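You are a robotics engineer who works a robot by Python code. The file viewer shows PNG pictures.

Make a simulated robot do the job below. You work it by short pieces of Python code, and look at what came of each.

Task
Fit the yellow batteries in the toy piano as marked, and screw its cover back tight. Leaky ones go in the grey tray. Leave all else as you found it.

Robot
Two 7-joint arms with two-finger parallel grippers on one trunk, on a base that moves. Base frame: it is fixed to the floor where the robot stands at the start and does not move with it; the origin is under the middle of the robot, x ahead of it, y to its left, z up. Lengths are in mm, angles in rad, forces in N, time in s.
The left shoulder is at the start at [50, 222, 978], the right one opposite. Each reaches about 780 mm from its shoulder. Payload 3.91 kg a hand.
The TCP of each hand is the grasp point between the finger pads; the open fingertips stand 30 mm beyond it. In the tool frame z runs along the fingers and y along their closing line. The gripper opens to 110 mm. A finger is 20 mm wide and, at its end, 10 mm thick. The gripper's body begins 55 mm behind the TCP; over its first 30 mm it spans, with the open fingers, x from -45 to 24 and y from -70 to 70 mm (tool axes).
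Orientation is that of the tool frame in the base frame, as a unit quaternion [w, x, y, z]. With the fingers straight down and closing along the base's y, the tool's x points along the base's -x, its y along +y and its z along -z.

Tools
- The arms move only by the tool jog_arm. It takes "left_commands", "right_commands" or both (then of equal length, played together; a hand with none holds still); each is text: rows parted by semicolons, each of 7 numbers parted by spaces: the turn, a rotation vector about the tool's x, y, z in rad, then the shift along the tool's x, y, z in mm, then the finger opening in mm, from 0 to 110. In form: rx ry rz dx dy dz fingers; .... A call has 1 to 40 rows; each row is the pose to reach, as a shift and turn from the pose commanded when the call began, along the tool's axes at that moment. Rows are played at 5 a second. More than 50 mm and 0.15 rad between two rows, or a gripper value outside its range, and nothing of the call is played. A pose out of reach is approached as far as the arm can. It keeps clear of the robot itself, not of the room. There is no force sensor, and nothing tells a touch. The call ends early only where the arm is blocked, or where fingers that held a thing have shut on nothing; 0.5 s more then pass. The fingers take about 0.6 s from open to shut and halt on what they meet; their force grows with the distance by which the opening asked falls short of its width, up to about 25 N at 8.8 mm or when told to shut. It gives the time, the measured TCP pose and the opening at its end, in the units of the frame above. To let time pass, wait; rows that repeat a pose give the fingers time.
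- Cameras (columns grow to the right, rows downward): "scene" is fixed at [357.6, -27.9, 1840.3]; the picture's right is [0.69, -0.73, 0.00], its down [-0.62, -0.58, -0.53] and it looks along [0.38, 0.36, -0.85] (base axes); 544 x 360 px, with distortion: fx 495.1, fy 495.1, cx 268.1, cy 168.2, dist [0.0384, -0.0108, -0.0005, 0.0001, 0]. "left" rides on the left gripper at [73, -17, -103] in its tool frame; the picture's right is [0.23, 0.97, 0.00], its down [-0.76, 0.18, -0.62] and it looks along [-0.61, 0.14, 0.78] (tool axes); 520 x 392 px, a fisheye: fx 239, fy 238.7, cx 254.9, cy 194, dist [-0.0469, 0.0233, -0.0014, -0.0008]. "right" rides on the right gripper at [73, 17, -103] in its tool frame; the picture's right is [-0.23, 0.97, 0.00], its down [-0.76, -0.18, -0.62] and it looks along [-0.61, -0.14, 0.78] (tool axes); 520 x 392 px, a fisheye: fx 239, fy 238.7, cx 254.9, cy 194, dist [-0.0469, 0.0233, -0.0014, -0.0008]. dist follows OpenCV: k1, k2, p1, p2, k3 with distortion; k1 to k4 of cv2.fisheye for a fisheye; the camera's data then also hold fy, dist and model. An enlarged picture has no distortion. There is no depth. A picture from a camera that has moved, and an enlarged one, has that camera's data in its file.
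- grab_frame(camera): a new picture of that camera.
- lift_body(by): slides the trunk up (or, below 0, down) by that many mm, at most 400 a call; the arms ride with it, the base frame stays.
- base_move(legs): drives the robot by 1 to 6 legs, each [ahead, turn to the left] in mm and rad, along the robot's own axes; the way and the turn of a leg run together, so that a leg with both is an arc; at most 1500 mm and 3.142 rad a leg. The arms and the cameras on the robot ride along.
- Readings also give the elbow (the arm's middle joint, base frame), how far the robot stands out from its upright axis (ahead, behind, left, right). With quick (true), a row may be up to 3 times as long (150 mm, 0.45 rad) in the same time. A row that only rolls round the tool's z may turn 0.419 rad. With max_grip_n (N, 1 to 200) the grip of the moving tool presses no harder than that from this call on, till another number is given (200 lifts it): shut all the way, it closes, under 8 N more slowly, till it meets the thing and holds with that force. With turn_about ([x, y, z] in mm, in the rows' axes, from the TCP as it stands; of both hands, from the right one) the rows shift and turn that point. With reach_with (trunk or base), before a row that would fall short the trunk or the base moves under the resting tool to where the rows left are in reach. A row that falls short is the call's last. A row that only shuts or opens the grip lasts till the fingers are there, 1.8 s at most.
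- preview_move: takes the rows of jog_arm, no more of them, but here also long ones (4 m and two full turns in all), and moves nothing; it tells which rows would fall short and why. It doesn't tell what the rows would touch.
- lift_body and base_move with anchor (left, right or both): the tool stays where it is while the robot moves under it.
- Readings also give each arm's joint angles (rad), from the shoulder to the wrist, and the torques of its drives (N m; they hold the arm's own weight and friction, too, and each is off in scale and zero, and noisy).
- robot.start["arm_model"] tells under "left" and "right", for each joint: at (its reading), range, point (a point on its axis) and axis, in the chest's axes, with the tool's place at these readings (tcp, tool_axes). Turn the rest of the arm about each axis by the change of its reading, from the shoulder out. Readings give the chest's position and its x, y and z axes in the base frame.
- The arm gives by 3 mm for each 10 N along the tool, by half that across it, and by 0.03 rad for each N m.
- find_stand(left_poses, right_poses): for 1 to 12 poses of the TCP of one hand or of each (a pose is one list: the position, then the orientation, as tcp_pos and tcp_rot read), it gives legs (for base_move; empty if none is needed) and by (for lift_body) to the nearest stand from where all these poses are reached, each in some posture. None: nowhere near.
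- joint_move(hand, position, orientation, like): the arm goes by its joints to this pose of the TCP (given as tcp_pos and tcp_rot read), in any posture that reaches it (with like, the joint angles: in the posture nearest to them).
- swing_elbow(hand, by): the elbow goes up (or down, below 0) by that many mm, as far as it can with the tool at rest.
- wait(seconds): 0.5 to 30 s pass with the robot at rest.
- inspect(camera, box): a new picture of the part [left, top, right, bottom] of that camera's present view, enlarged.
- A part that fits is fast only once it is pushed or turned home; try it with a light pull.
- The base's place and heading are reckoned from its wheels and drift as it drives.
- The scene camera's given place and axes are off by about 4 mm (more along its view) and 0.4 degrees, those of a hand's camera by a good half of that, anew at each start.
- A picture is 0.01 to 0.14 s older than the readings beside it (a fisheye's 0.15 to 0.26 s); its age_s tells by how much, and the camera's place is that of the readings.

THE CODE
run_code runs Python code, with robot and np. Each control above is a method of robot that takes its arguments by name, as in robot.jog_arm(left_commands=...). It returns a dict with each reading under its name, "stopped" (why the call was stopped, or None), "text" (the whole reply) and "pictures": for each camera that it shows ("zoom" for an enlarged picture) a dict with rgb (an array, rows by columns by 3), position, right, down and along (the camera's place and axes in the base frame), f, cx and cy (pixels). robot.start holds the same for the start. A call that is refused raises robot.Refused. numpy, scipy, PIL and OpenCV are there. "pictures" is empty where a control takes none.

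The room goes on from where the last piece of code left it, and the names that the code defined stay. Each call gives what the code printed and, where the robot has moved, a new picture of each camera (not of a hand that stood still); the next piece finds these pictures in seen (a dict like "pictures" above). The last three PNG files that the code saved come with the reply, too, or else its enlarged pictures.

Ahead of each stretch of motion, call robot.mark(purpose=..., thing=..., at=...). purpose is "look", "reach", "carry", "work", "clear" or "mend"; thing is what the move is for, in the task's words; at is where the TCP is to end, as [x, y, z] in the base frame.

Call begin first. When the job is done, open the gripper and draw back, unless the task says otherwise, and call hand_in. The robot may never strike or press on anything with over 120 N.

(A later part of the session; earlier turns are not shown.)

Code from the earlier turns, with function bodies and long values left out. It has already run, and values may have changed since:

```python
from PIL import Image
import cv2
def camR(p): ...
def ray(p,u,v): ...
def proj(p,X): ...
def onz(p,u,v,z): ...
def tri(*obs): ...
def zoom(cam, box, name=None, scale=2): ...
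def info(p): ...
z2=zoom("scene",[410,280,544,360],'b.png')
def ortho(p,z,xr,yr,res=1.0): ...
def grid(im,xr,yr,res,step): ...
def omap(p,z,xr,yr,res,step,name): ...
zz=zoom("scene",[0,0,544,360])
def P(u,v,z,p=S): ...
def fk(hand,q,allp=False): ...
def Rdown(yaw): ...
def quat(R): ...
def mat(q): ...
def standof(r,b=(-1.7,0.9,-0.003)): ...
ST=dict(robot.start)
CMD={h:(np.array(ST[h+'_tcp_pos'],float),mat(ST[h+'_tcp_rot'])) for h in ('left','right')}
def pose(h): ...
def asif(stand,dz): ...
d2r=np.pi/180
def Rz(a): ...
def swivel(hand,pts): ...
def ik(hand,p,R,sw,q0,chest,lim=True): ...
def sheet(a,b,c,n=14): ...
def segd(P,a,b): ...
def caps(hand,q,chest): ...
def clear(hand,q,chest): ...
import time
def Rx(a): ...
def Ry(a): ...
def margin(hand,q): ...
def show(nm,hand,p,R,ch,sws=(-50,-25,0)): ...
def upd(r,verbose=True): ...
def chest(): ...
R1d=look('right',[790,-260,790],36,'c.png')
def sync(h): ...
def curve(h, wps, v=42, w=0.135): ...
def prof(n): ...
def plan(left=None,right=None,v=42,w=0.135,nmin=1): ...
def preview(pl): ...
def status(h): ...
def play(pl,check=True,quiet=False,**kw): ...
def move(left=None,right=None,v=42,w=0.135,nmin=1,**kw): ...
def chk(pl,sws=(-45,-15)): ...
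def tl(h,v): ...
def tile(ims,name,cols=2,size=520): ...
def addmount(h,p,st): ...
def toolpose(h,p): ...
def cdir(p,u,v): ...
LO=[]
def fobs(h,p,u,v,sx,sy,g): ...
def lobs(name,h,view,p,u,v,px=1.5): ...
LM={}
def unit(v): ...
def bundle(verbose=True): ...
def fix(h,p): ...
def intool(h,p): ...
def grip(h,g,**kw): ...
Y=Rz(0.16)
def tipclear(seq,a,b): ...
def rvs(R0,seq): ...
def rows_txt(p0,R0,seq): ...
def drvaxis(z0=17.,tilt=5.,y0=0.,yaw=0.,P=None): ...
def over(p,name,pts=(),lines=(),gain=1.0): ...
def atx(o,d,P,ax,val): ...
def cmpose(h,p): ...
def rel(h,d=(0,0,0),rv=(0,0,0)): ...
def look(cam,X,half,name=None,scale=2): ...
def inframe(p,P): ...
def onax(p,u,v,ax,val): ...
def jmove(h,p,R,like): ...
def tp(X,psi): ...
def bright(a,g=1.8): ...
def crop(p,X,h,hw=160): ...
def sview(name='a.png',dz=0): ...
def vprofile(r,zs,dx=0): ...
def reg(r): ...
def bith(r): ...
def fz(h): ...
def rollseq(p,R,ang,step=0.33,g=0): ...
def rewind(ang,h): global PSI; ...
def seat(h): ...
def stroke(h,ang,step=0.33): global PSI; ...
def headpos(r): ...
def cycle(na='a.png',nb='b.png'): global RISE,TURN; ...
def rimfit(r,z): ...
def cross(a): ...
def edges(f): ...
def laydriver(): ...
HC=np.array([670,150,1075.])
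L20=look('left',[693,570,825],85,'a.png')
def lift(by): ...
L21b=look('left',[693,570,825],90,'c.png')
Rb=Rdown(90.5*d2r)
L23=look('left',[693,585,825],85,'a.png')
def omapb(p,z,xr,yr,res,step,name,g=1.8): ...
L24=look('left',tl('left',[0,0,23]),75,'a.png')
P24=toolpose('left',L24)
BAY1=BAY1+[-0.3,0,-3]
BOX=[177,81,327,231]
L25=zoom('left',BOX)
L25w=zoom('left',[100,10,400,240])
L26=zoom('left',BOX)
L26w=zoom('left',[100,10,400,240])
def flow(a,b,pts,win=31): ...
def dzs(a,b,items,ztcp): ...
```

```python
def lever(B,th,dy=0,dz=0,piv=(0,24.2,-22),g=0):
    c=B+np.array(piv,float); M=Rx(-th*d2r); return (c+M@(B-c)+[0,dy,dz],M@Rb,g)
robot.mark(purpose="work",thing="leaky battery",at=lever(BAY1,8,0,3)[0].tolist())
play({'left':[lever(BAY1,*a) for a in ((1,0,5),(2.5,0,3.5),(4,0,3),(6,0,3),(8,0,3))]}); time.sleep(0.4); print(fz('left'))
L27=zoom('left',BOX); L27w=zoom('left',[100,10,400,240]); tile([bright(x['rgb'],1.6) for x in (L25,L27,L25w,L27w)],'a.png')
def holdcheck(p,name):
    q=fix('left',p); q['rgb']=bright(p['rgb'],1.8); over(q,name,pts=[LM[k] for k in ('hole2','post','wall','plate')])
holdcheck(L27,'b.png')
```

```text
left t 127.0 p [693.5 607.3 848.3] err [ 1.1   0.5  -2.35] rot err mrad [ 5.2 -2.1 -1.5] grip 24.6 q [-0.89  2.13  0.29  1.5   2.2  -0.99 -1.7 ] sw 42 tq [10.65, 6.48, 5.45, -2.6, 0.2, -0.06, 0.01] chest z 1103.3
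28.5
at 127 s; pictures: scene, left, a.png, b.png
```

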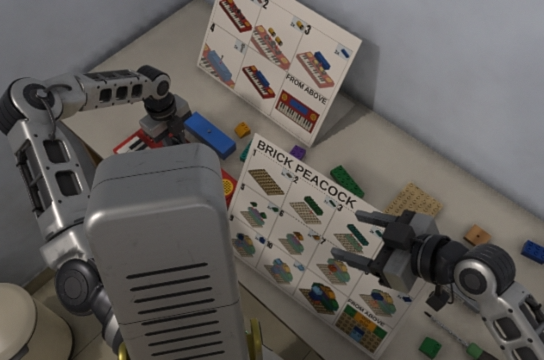

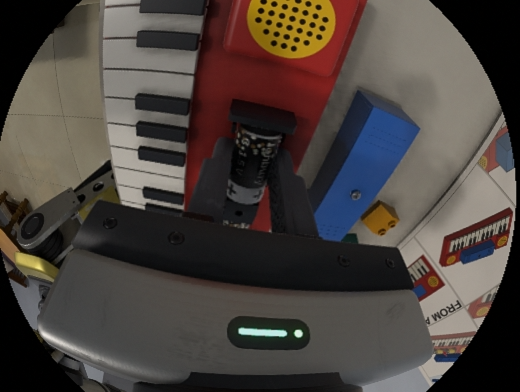

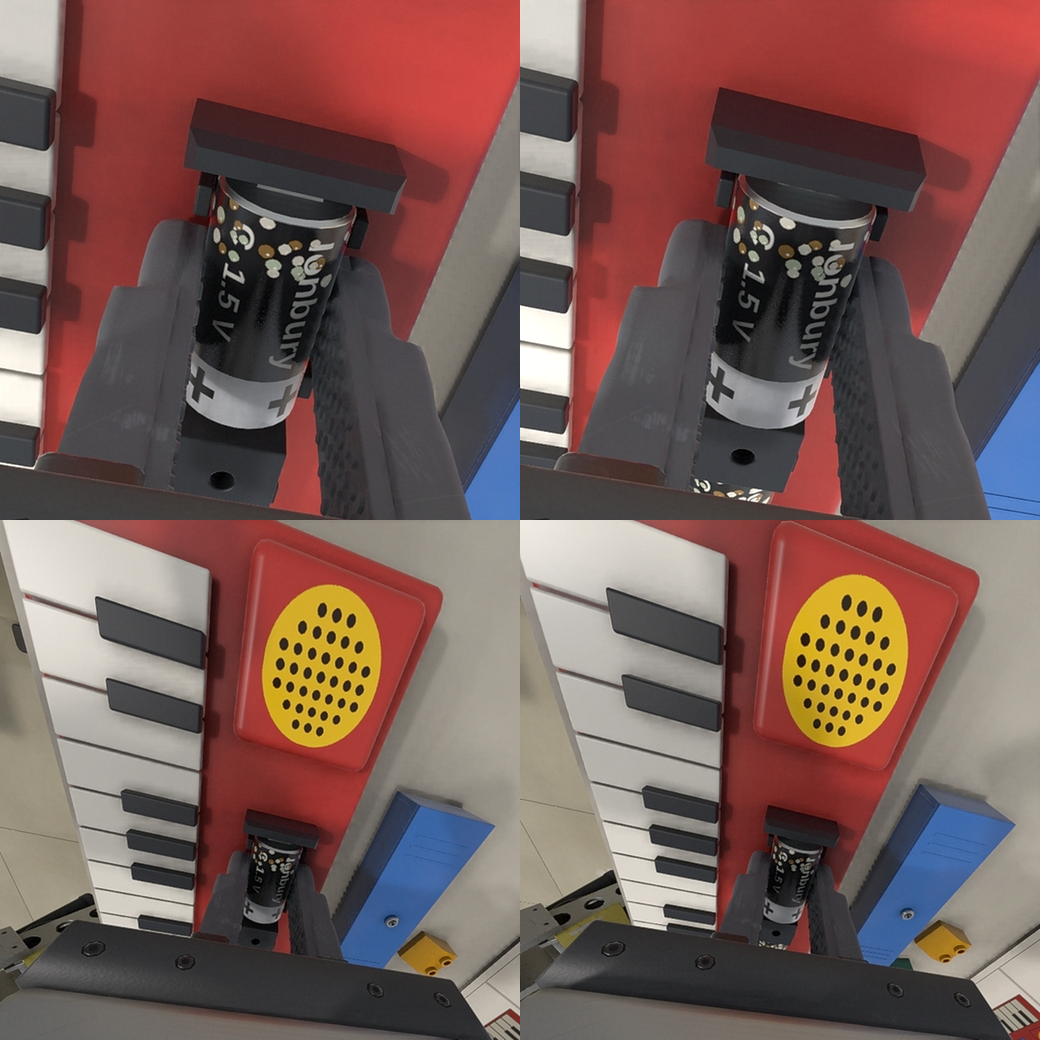

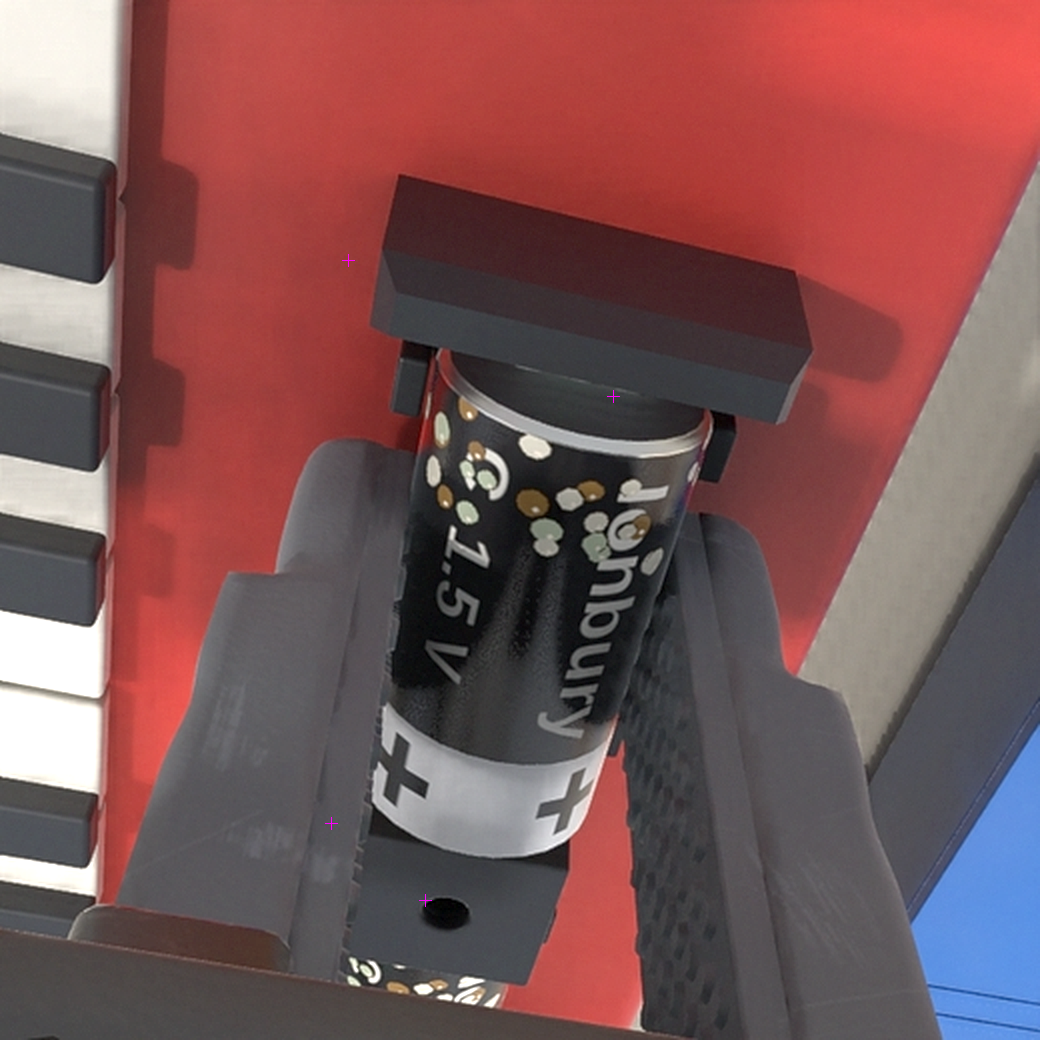

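```python
def ends(B,hm,hp,dy=0,dx=0,g=0):
    # heights of the minus and plus ends over the seat
    th=np.arcsin((hp-hm)/49.); c=B+[0,0,-22.]; M=Rx(-th)
    return (c+M@(B-c)+[dx,dy,(hm+hp)/2],M@Rb,g)
print(ends(BAY1,3,9.8)[0],CMD['left'][0])
robot.mark(purpose="work",thing="leaky battery",at=ends(BAY1,13,10)[0].tolist())
play({'left':[ends(BAY1,*a) for a in ((4.5,10),(6.5,10),(8.5,10),(11,10),(13,10))]}); time.sleep(0.4); print(fz('left'))
L28=zoom('left',BOX); holdcheck(L28,'b.png'); cmpose('left',L28)
```

```text
[692.4  606.55 850.69] [692.4  606.8  850.65]
left t 128.4 p [695.3 602.9 856.5] err [2.9  0.75 0.54] rot err mrad [ 2.4 -1.1 -0.3] grip 24.6 q [-0.79  2.25  0.16  1.64  2.04 -0.87 -1.46] sw 49 tq [9.68, 6.46, 3.46, -2.62, -0.33, 0.07, 0.08] chest z 1103.0
25.5
left cam [1.42 0.94 1.76] [ 0.7 -1.9  1.1] read [2.9  0.75 0.54] [ 2.4 -1.1 -0.3] fk [ 1.85  1.2  -0.11] [ 1.6 -1.8  1.3]
at 128 s; pictures: scene, left, b.png
```

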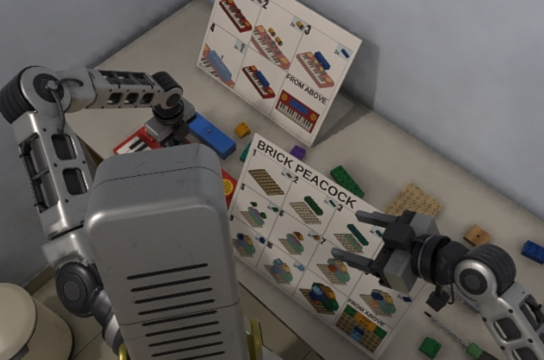

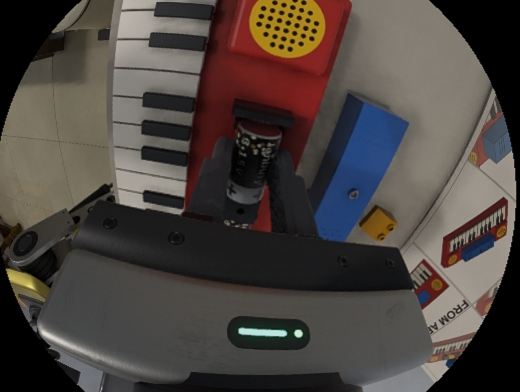

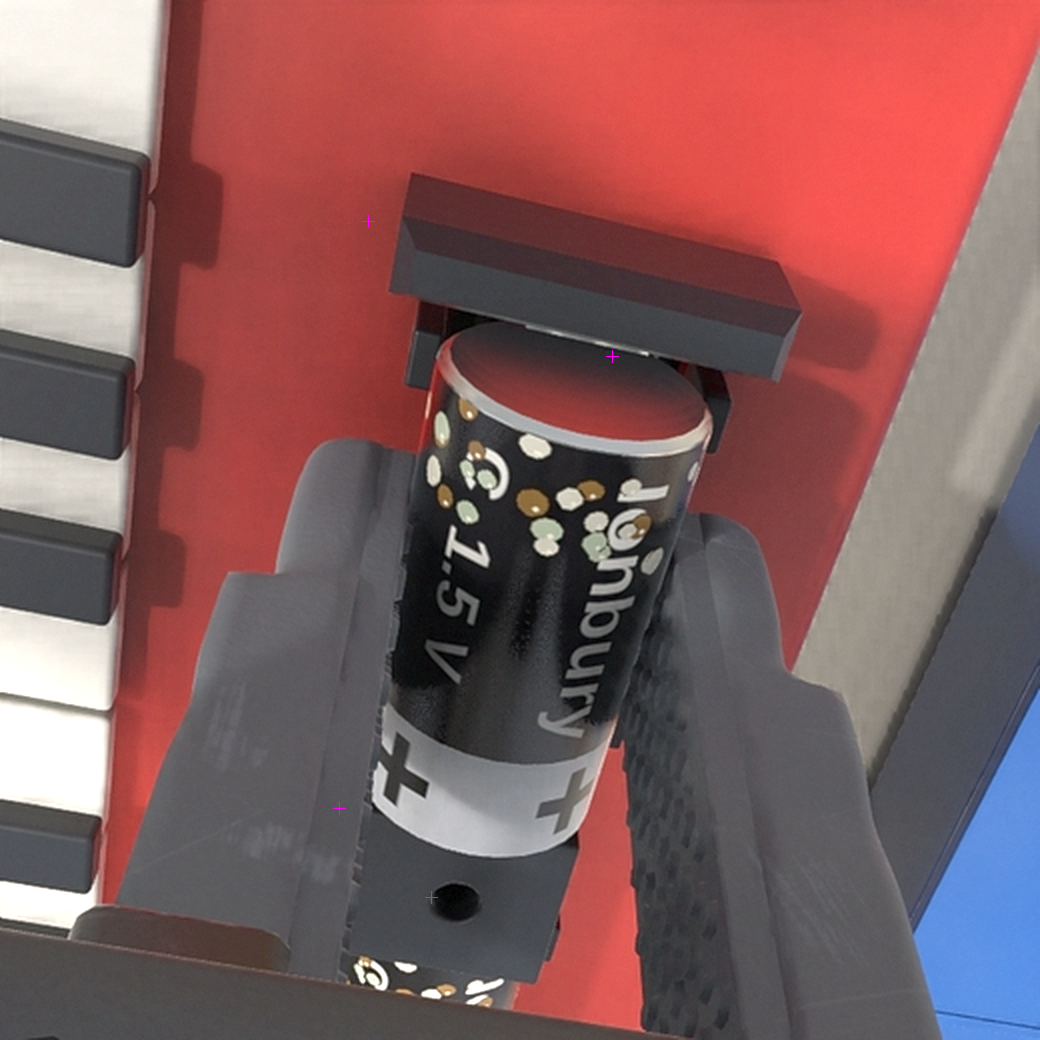

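```python
RL0=Y@Rx(-42*d2r)@Rdown(0.)
robot.mark(purpose="carry",thing="leaky battery",at=(HC-22*RL0[:,2]).tolist())
move(left=[(BAY1+[1,0,32],Rb,0),(BAY1+[-38,-25,72],Rdown(85*d2r),0)],v=22); time.sleep(0.4)
L29=look('left',[695,590,815],62); Image.fromarray(bright(L29['rgb'],2.2)).save('a.png'); cmpose('left',L29)
omapb(fix('left',L29),811,(665,730),(555,645),0.1,10,'b.png',2.5)
pl=plan(left=[([625,440,1030],Y@Rx(-10*d2r)@Rdown(50*d2r),0),([650,260,1110],Y@Rx(-35*d2r)@Rdown(10*d2r),0),(HC-22*RL0[:,2],RL0,0)]); chk(pl,(20,))
```

```text
left t 130.1 p [654.4 579.3 915. ] err [-0.   0.8 -1.5] rot err mrad [-1.5 -1.4  1. ] grip 24.6 q [-0.43  2.15  0.04  1.84  2.03 -1.04 -1.53] sw 39 tq [7.71, 8.32, 4.6, -1.85, 0.0, 0.05, 0.06] chest z 1103.4
left cam [ 1.3   1.76 -0.07] [-1.7 -0.5  3.8] read [-0.   0.8 -1.5] [-1.5 -1.4  1. ] fk [ 0.07  1.53 -0.54] [-1.2 -0.3  2.5]
left rows 15 sw 20 clear (73, 'fing', 'card', 14) margin (0.14, 2, 14)
every row is in reach
at 130 s; pictures: scene, left, a.png, b.png
```

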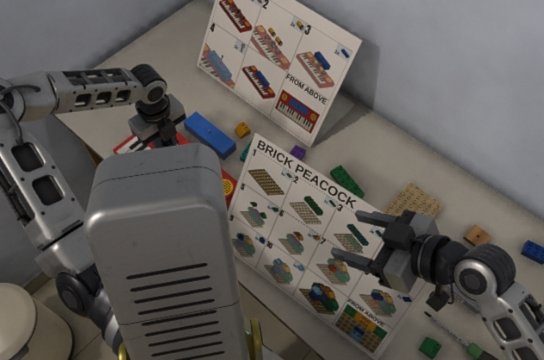

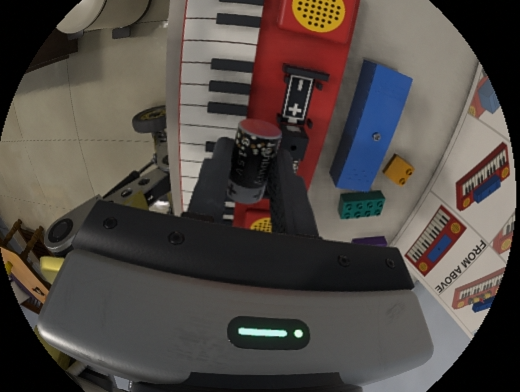

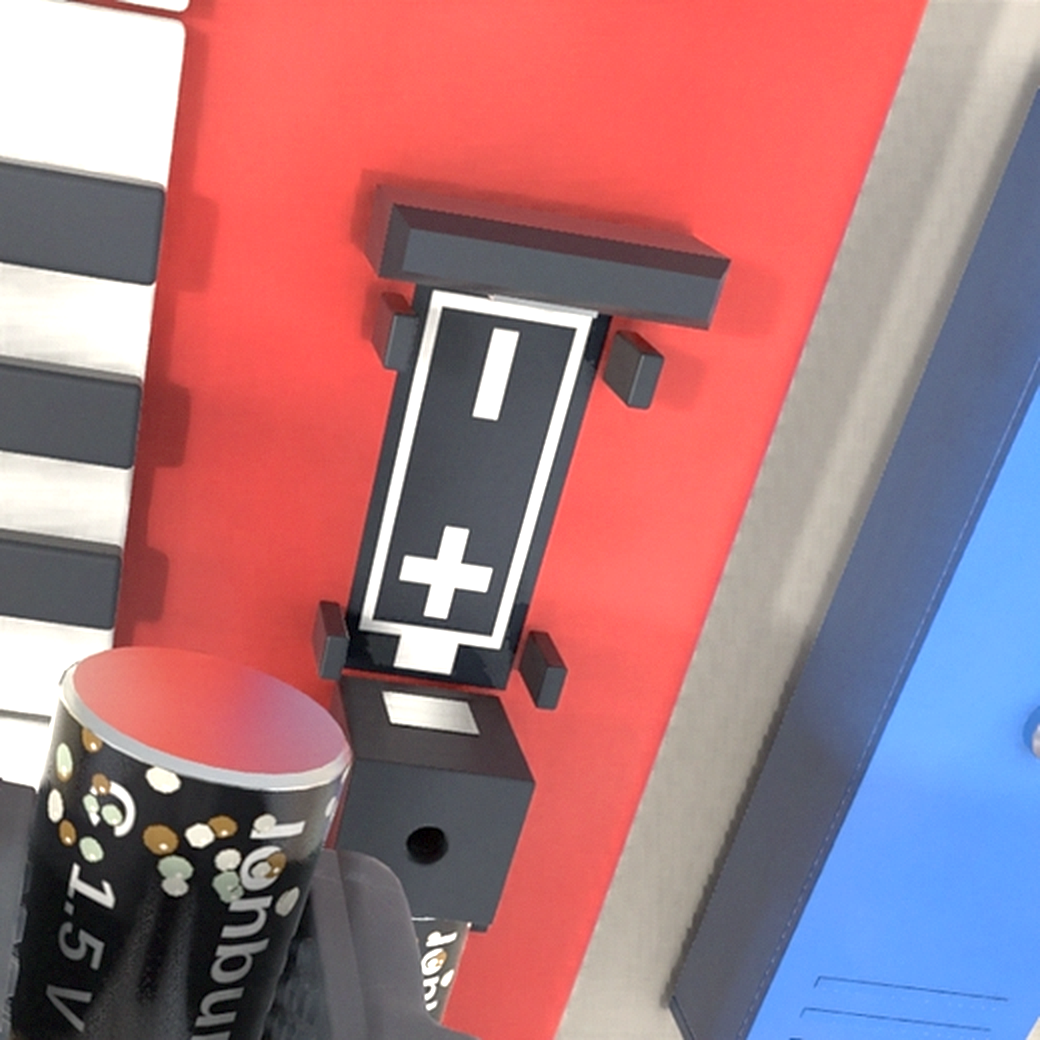

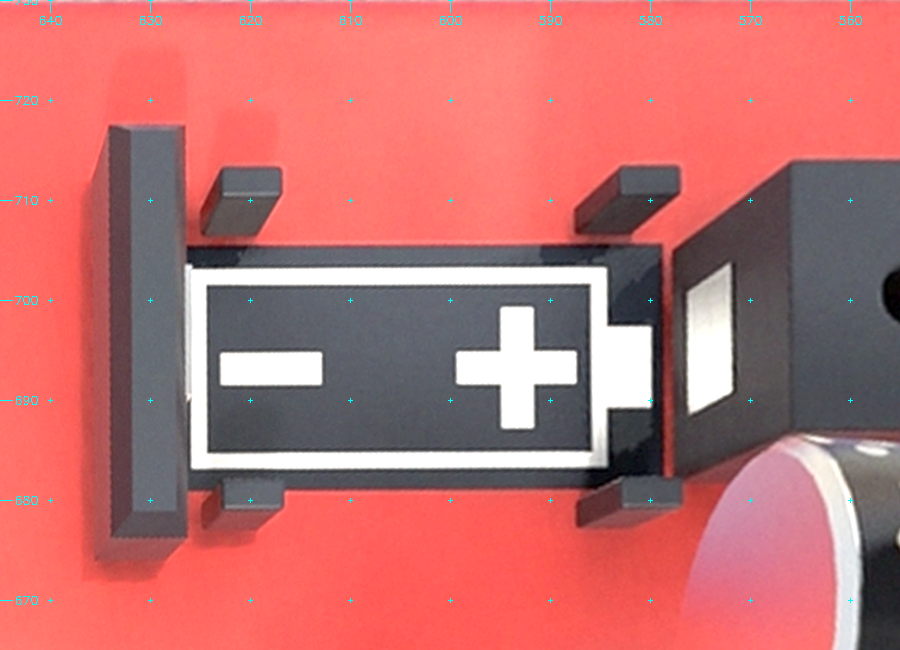

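```python
robot.mark(purpose="carry",thing="leaky battery",at=(HC-22*RL0[:,2]).tolist())
play(pl); time.sleep(0.4)
def cyl(c,a,L=49.,r=12.9):
    a=unit(np.array(a,float)); u=unit(np.cross(a,[0.3,0.5,0.8])); v=np.cross(a,u); t=np.linspace(0,2*np.pi,40)
    return [np.array(c)+s*L/2*a+r*(np.outer(np.cos(t),u)+np.outer(np.sin(t),v)) for s in (-1,1)]
l=zoom('left',BOX); over(intool('left',l),'a.png',lines=cyl([0,0,22],[1,0,0]),gain=1.6); cmpose('left',l)
PL=toolpose('left',l); cw=PL[0]+PL[1]@[0,0,22]
r=look('right',cw,60); cmpose('right',r); over(fix('right',r),'b.png',lines=cyl(cw,PL[1][:,0]),gain=1.4)
PR=toolpose('right',r); print('cell in R',PR[1].T@(cw-PR[0]),PR[1].T@PL[1][:,0])
```

```text
left t 133.6 p [ 667.3  164.1 1089.5] err [-0.35 -0.43 -1.85] rot err mrad [ 1.1 -5.5 -1.4] grip 24.6 q [-0.81  2.44  1.2   2.12  2.43 -0.74 -2.03] sw 24 tq [9.18, 0.16, 4.87, -2.46, 0.2, 0.72, 0.07] chest z 1103.0
left cam [-0.07 -0.5   0.53] [-0.2 -2.8 -1.4] read [-0.35 -0.43 -1.85] [ 1.1 -5.5 -1.4] fk [-0.33 -0.4  -1.06] [ 1.  -4.8 -1.8]
right cam [-1.37 -0.92  1.76] [ 2.3 -1.6 -4.1] read [-0.78 -0.55  0.55] [ 1.  -4.6 -5.6] fk [-1.18 -0.62  1.09] [ 1.6 -2.1 -2.6]
cell in R [-3.15 -1.01 80.17] [-0. -1.  0.]
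at 134 s; pictures: scene, left, a.png, b.png
```

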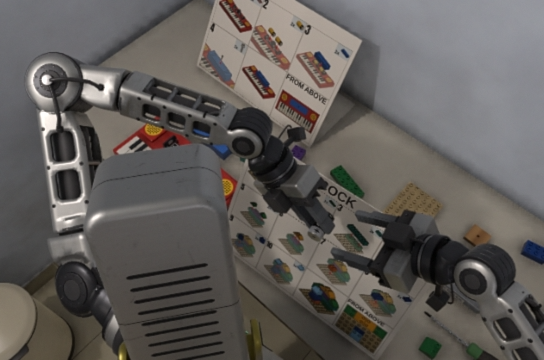

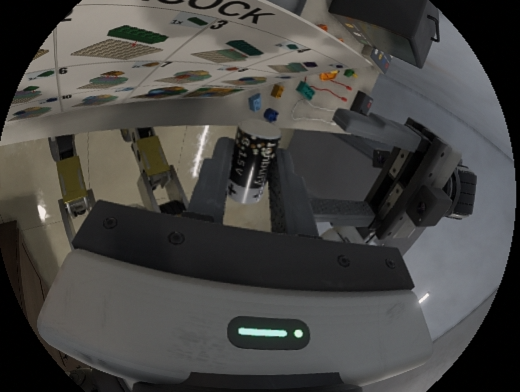

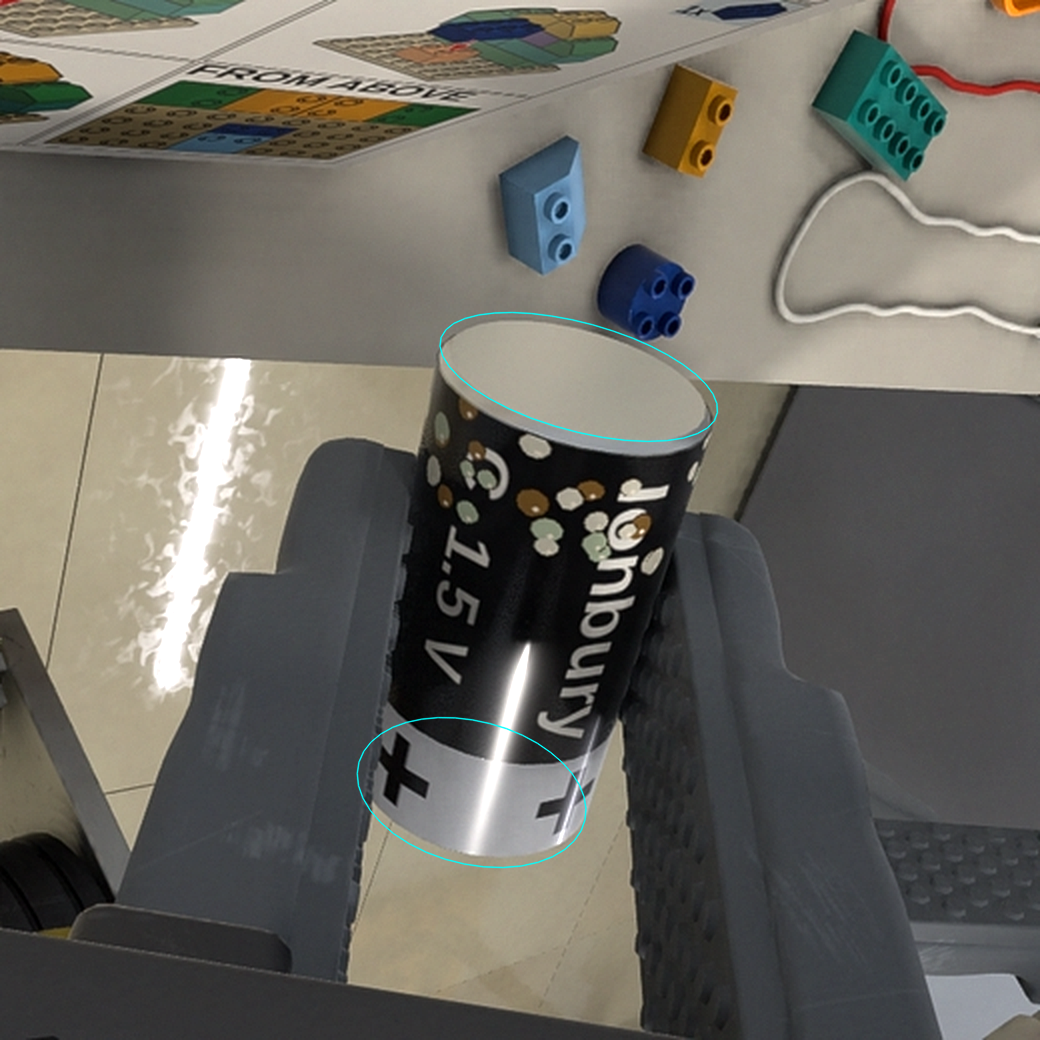

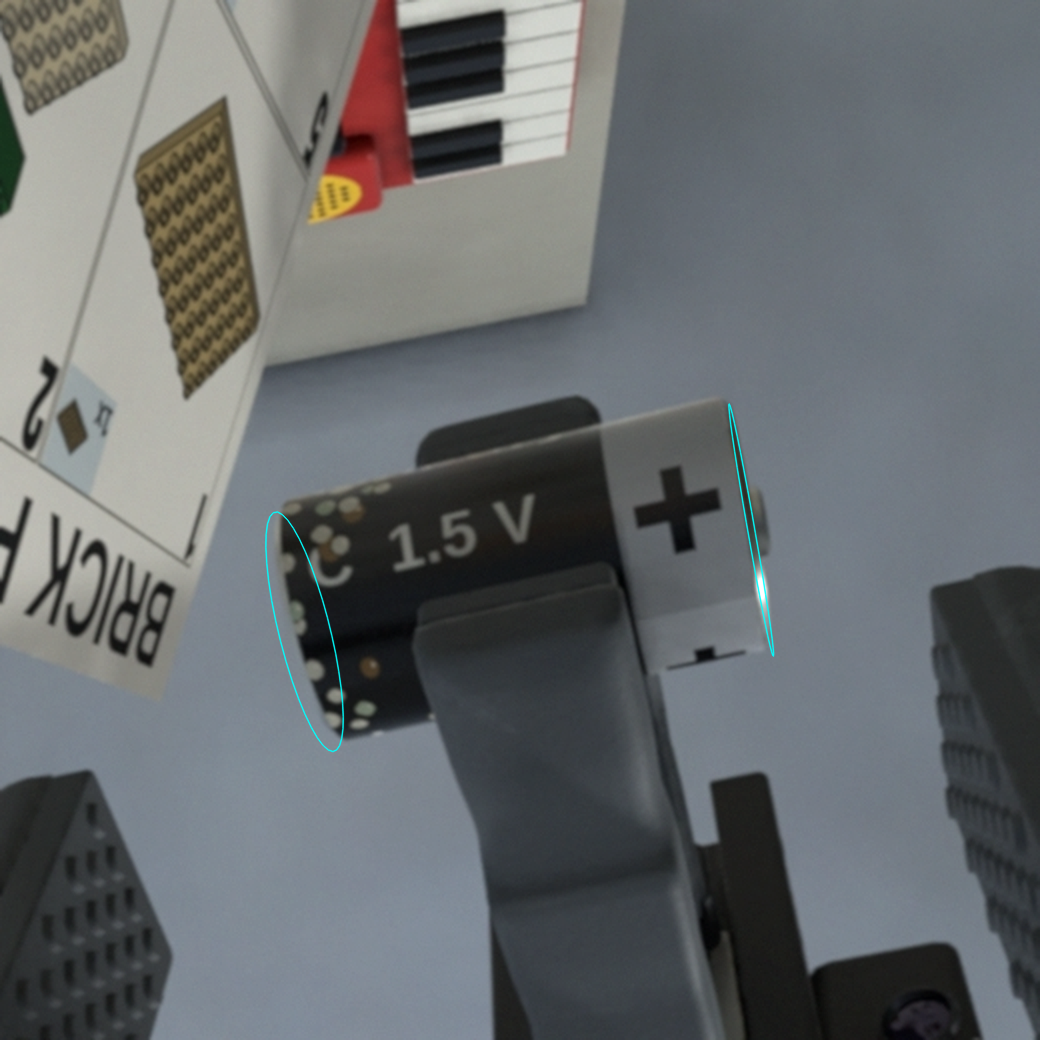

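```python
t=rel('right',(-2.5,0,58)); HCR=t; HCL=CMD['left']
robot.mark(purpose="reach",thing="leaky battery",at=t[0].tolist())
pl=plan(right=[(*t,62)],v=22); pl['right']+=[(*t,56)]; play(pl,quiet=True); grip('right',0)
assert 45<ST['right_grip_width']<52
robot.mark(purpose="clear",thing="leaky battery",at=CMD['left'][0].tolist())
grip('left',44); time.sleep(0.3)
r=look('right',tl('right',[0,0,22]),75); over(intool('right',r),'b.png',lines=cyl([0,0,22],[0,1,0]),gain=1.4)
print(LM.get('x7'))
# tray from the start's scene picture, shifted to the present frame by the bricks
print('green stud',onz(z2,224,579,802.5),LM['gstud2'],'orange corner',onz(z2,933,525,779),LM['ocorner(table)'])
omap(zz,800,(850,1060),(-200,30),0.4,20,'a.png')
```

```text
right t 136.4 p [ 672.8  130.6 1085.9] err [-0.23 -0.61  1.06] rot err mrad [ 1.6 -2.8 -2.9] grip 49.5 q [ 1.76  0.98 -1.46  2.23  2.18 -0.76 -0.43] sw -2 tq [8.11, -0.44, 4.94, -1.63, 0.3, 0.77, -0.05] chest z 1103.0
left t 137.0 p [ 667.4  164.  1089.5] err [-0.25 -0.53 -1.85] rot err mrad [ 2.7 -0.9 -0.9] grip 44.6 q [-0.81  2.44  1.2   2.12  2.43 -0.74 -2.02] sw 24 tq [8.62, 0.79, 4.83, -2.61, 0.23, 0.62, 0.04] chest z 1103.0
[705.88 161.82 945.06]
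green stud [ 752.84 -121.36  802.5 ] [ 741.15 -125.79  803.96] orange corner [ 895.52 -246.09  779.  ] [ 881.05 -251.42  779.92]
at 137 s; pictures: scene, right, left, b.png, a.png
```

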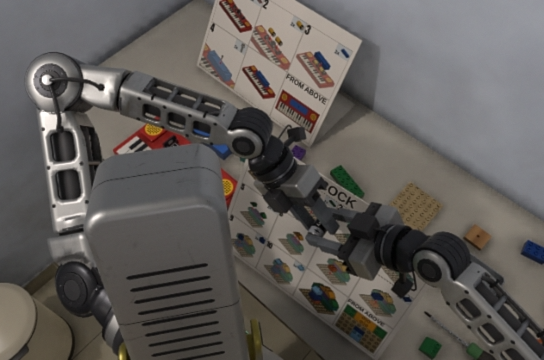

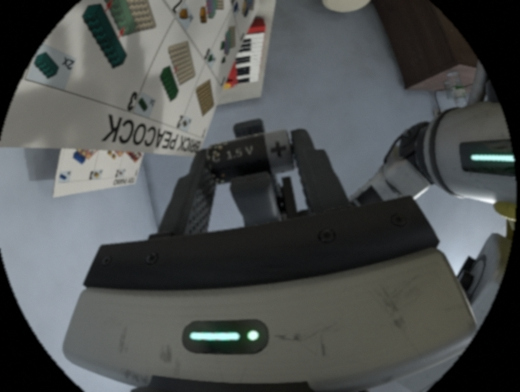

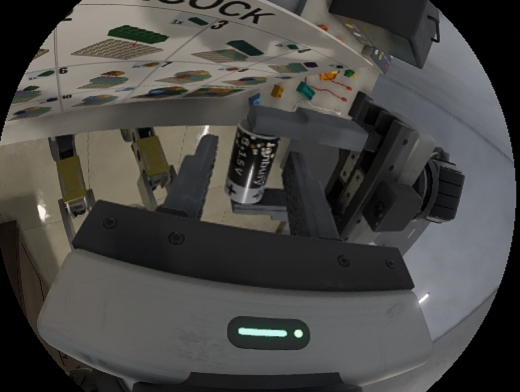

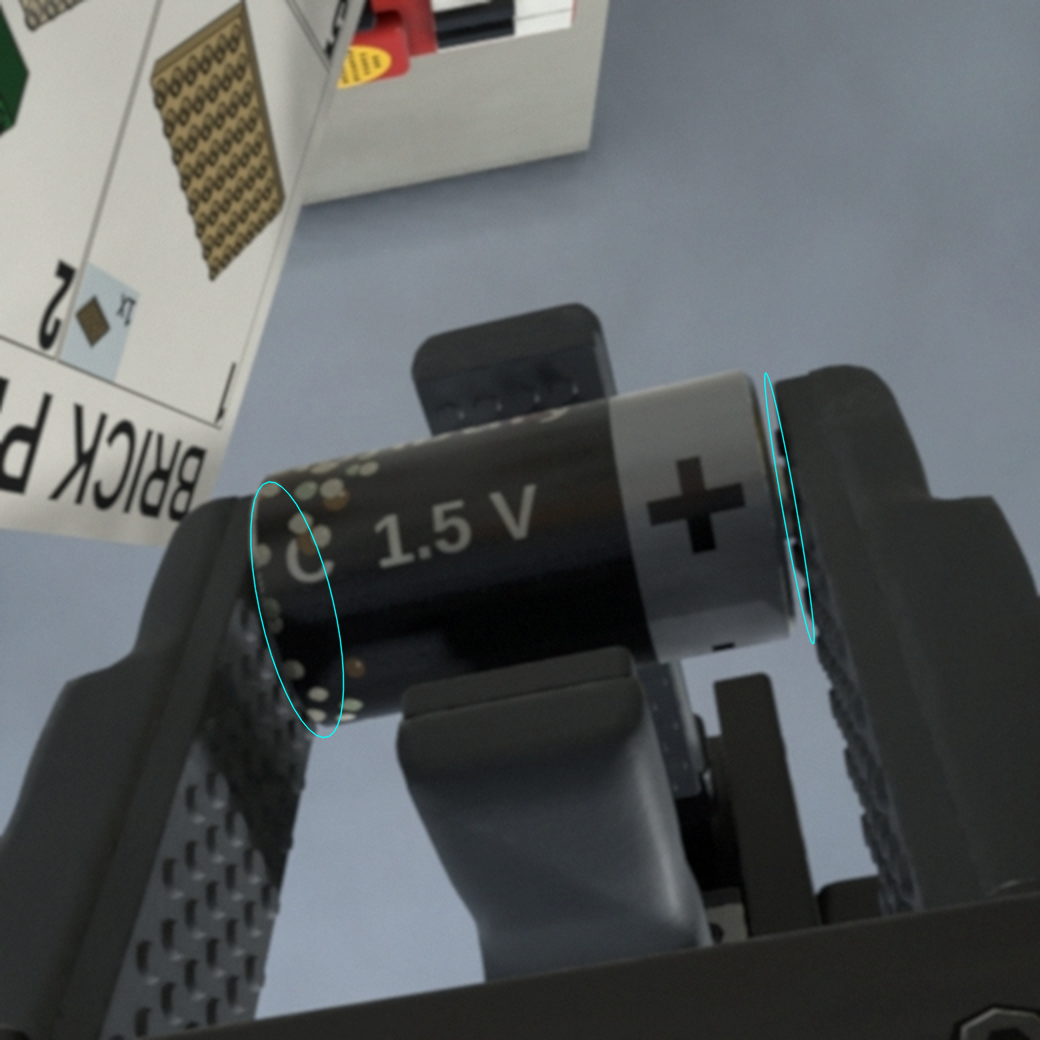

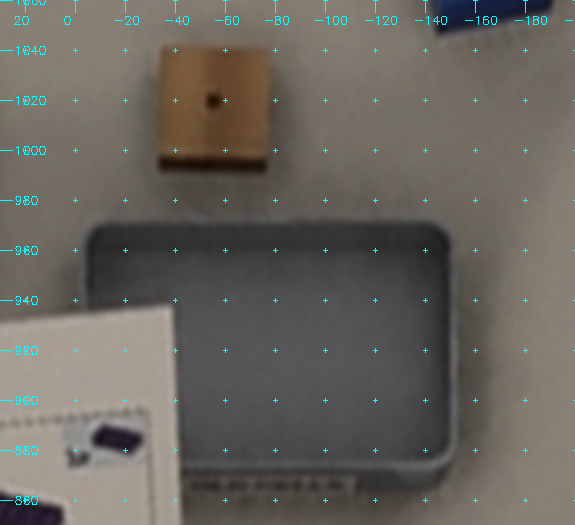

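```python
LWAIT=rel('left',(0,0,-50))
robot.mark(purpose="clear",thing="leaky battery",at=LWAIT[0].tolist())
move(left=[(*LWAIT,44)],v=30)
Rt=Rdown(180*d2r); TR1=np.array([930,-104,817.5])
TRPATH=[([675,-50,1095],Y@Rx(28*d2r)@Rdown(230*d2r),0),([790,-185,1030],Rdown(195*d2r),0),([895,-135,930],Rt,0)]
pl=plan(right=TRPATH+[(TR1+[0,0,40],Rt,0)]); chk(pl,(-15,10,30))
robot.mark(purpose="carry",thing="leaky battery",at=TR1.tolist())
play(pl); time.sleep(0.4)
R30=look('right',[910,-90,790],90,'a.png'); cmpose('right',R30); omap(fix('right',R30),801,(840,1000),(-180,10),0.3,20,'b.png'); print(fz('right'))
```

```text
left t 137.9 p [ 661.9  196.7 1124.6] err [-0.42 -0.86 -3.91] rot err mrad [ 0.9 -2.9 -0.2] grip 44.6 q [-0.77  2.33  1.25  2.09  2.5  -0.9  -2.07] sw 19 tq [8.11, 2.15, 4.89, -3.0, 0.33, 0.5, 0.03] chest z 1103.0
right rows 21 sw -15 clear (44, 'body', 'tv', 16) margin (0.05, 6, 13)
right rows 21 sw 10 clear (44, 'body', 'tv', 16) margin (0.0, 1, 7)
right rows 21 sw 30 clear (44, 'body', 'tv', 16) margin (0.0, 1, 6)
every row is in reach
right t 142.7 p [ 930.3 -104.3  858.9] err [ 0.3 -0.3  1.4] rot err mrad [4. 2. 2.] grip 49.5 q [ 1.58  0.73 -1.8   1.19  1.67 -1.37  0.6 ] sw 11 tq [14.12, 0.34, 5.12, -0.37, 0.09, 0.01, -0.06] chest z 1104.9
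right cam [-0.83 -2.79  2.05] [2.  1.5 1.5] read [ 0.3 -0.3  1.4] [4. 2. 2.] fk [-0.11 -0.01 -0.26] [4.6 2.5 3.8]
26.1
at 143 s; pictures: scene, right, left, a.png, b.png
```

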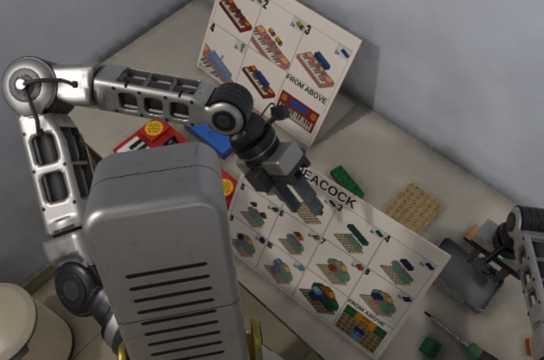

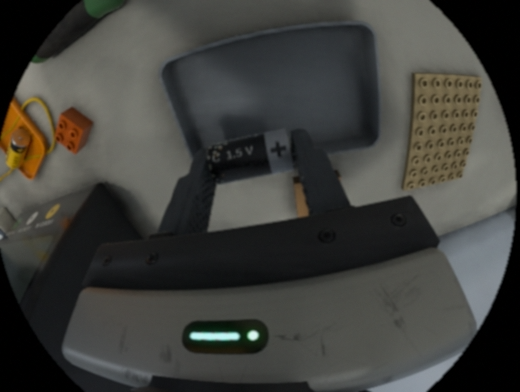

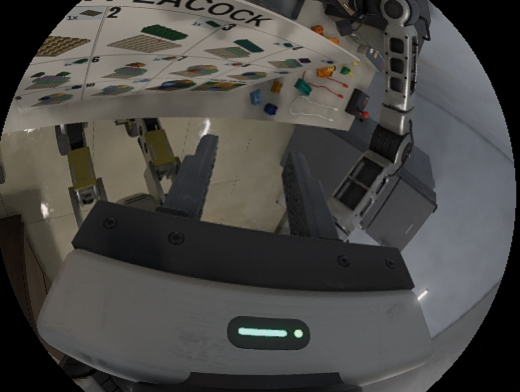

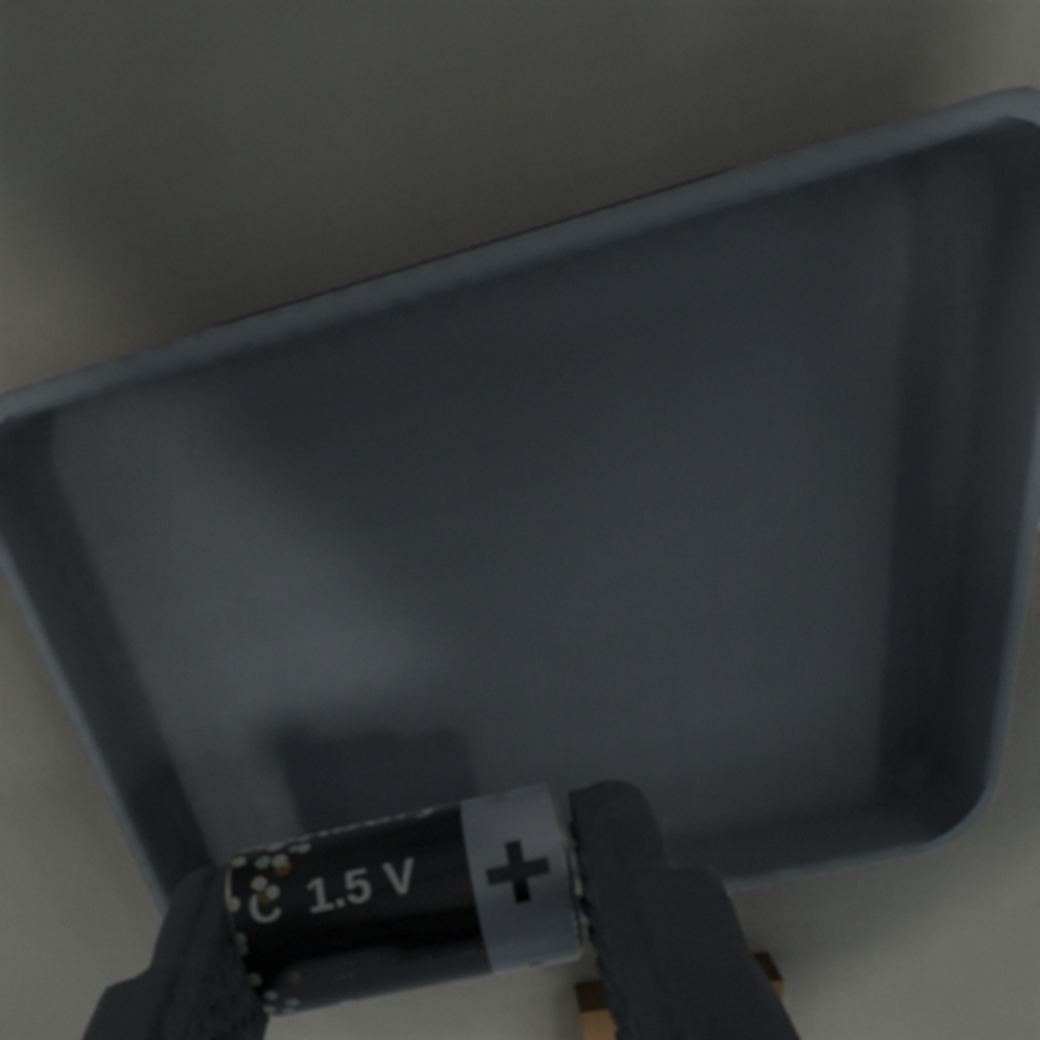

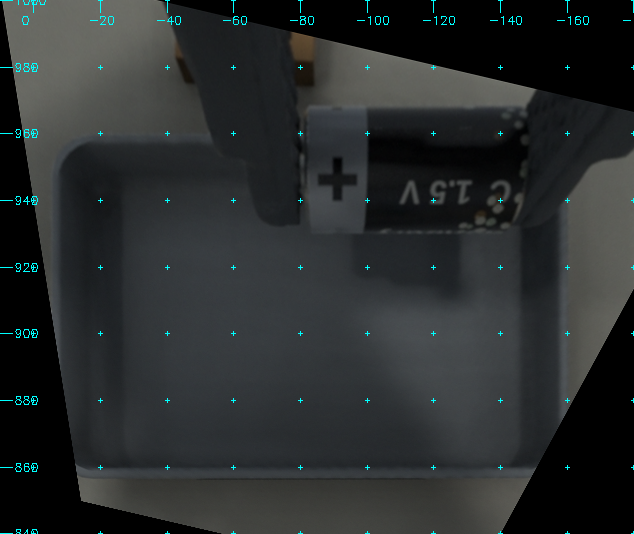

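```python
R30b=look('right',[840,-385,797],36,'a.png'); L30=look('left',[830,-390,797],22,'b.png')
robot.mark(purpose="carry",thing="leaky battery",at=TR1.tolist())
play({'right':[(TR1+[0,2,h],Rt,0) for h in (33,22,12,5,1,-1.5)]}); print(fz('right'))
```

```text
right t 144.1 p [ 930.  -103.1  819.2] err [ 0.  -1.1  3.2] rot err mrad [ 2. -0.  2.] grip 49.5 q [ 1.5   0.7  -1.8   1.14  1.64 -1.3   0.59] sw 12 tq [9.62, -0.59, 3.71, -0.92, 0.05, 0.44, -0.22] chest z 1104.7
18.2
at 144 s; pictures: scene, right, a.png, b.png
```

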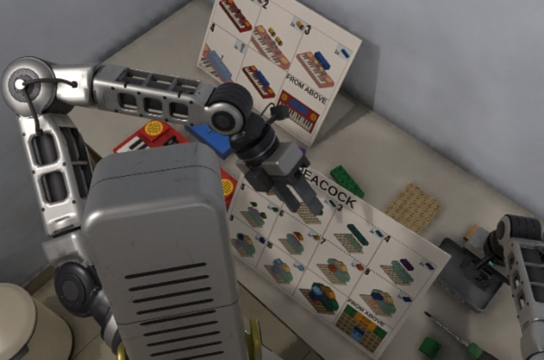

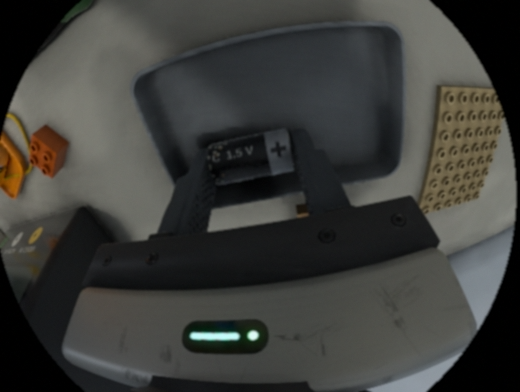

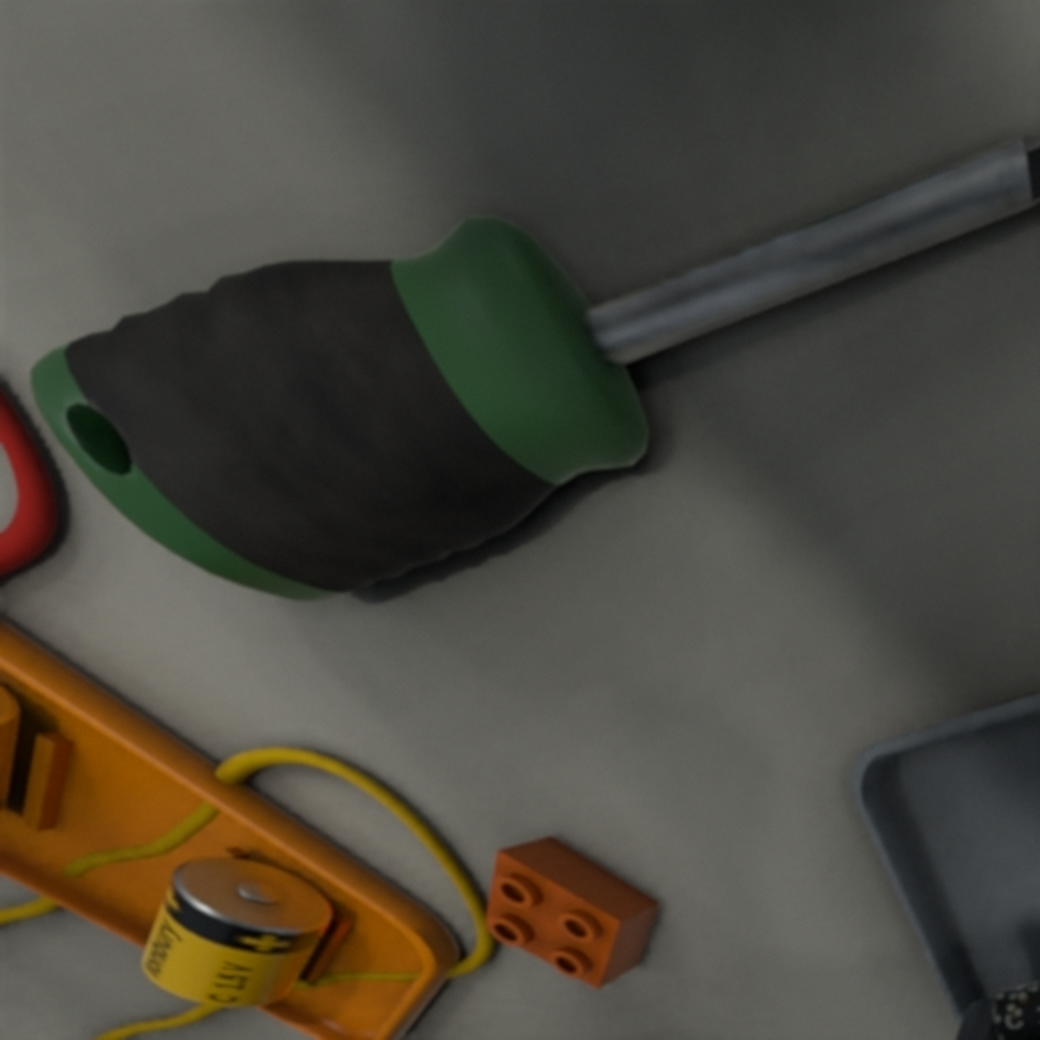

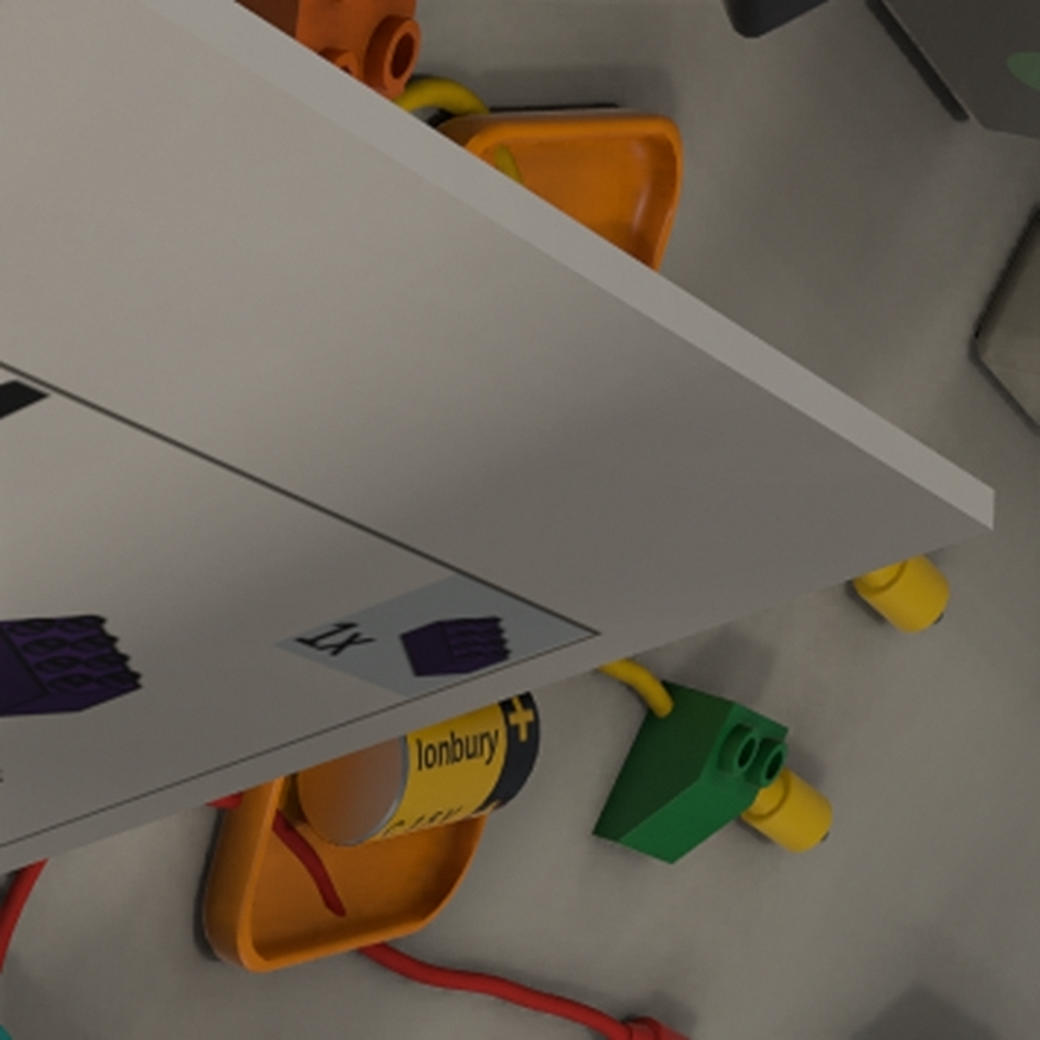

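```python
f1=fix('right',R1d)
Bp=tri((f1,441,749),(fix('right',R30b),258,890)); Am=tri((f1,255,595),(fix('left',L30),352,780)); print(Bp,Am)
print('tv foot',onz(f1,245,964,779),onz(f1,800,926,779))
ax=np.array([np.cos(-70*d2r),np.sin(-70*d2r),0]); CB=Bp[0]+25*ax; CA=Am[0]+25*ax; print(CB,CA)
Rn=Rdown(200*d2r)@Ry(-0.25)
robot.mark(purpose="clear",thing="leaky battery",at=(TR1+[0,0,50]).tolist())
play({'right':[(TR1+[0,2,0.5],Rt,60)]*2},check=False,quiet=True)
pl=plan(right=[(TR1+[0,2,38],Rt,62),([850,-170,890],Rdown(185*d2r)@Ry(-0.15),64),([825,-300,895],Rn,64),(CB-70*Rn[:,2],Rn,64)],v=36); chk(pl,(-15,10,30))
```

```text
(array([ 847.83, -355.98,  796.49]), [0.73, 0.73]) (array([ 790.25, -380.31,  795.06]), [0.93, 0.93])
tv foot [ 946.76 -523.69  779.  ] [ 943.96 -292.88  779.  ]
[ 856.38 -379.47  796.49] [ 798.8  -403.8   795.06]
right rows 13 sw -15 clear (46, 'body', 'tv', 12) margin (0.38, 6, 2)
right rows 13 sw 10 clear (46, 'body', 'tv', 12) margin (0.0, 3, 8)
right rows 13 sw 30 clear (45, 'body', 'tv', 12) margin (0.0, 3, 5)
every row is in reach
at 145 s; pictures: scene, right
```

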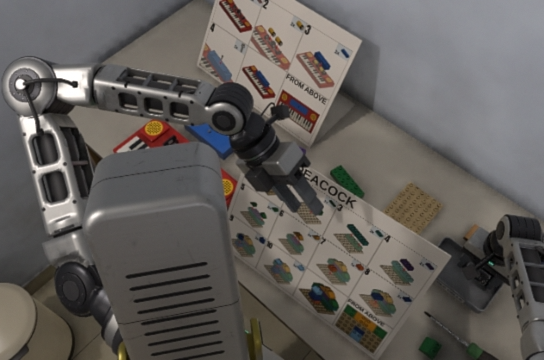

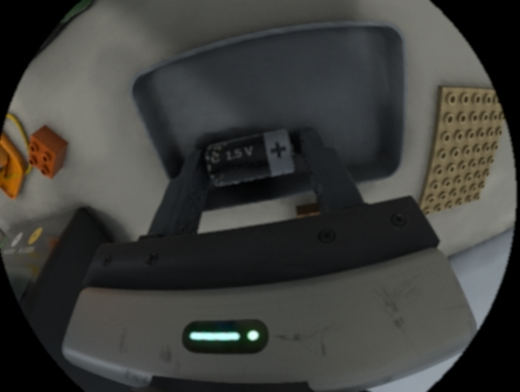

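```python
robot.mark(purpose="reach",thing="yellow battery",at=(CB-23*Rn[:,2]).tolist())
play(pl); time.sleep(0.4)
R31=look('right',(CA+CB)/2,85,'a.png'); cmpose('right',R31); omap(fix('right',R31),796,(750,910),(-470,-310),0.16,10,'b.png')
s=look('scene',[915,-90,790],40,'c.png',1)
```

```text
right t 148.0 p [ 840.7 -387.   864.3] err [ 0.6  -1.61 -0.02] rot err mrad [ 1.5 -4.2 -0.5] grip 63.0 q [ 1.58  1.5  -1.76  1.36  1.7  -1.15 -0.36] sw 8 tq [6.16, 0.36, 5.62, -0.25, 0.04, 0.35, -0.13] chest z 1103.2
right cam [-0.22 -4.45  1.87] [ 0.6 -5.4 -1.2] read [ 0.6  -1.61 -0.02] [ 1.5 -4.2 -0.5] fk [ 1.77 -2.5  -0.02] [ 2.2 -4.8  0.2]
at 148 s; pictures: scene, right, a.png, b.png, c.png
```

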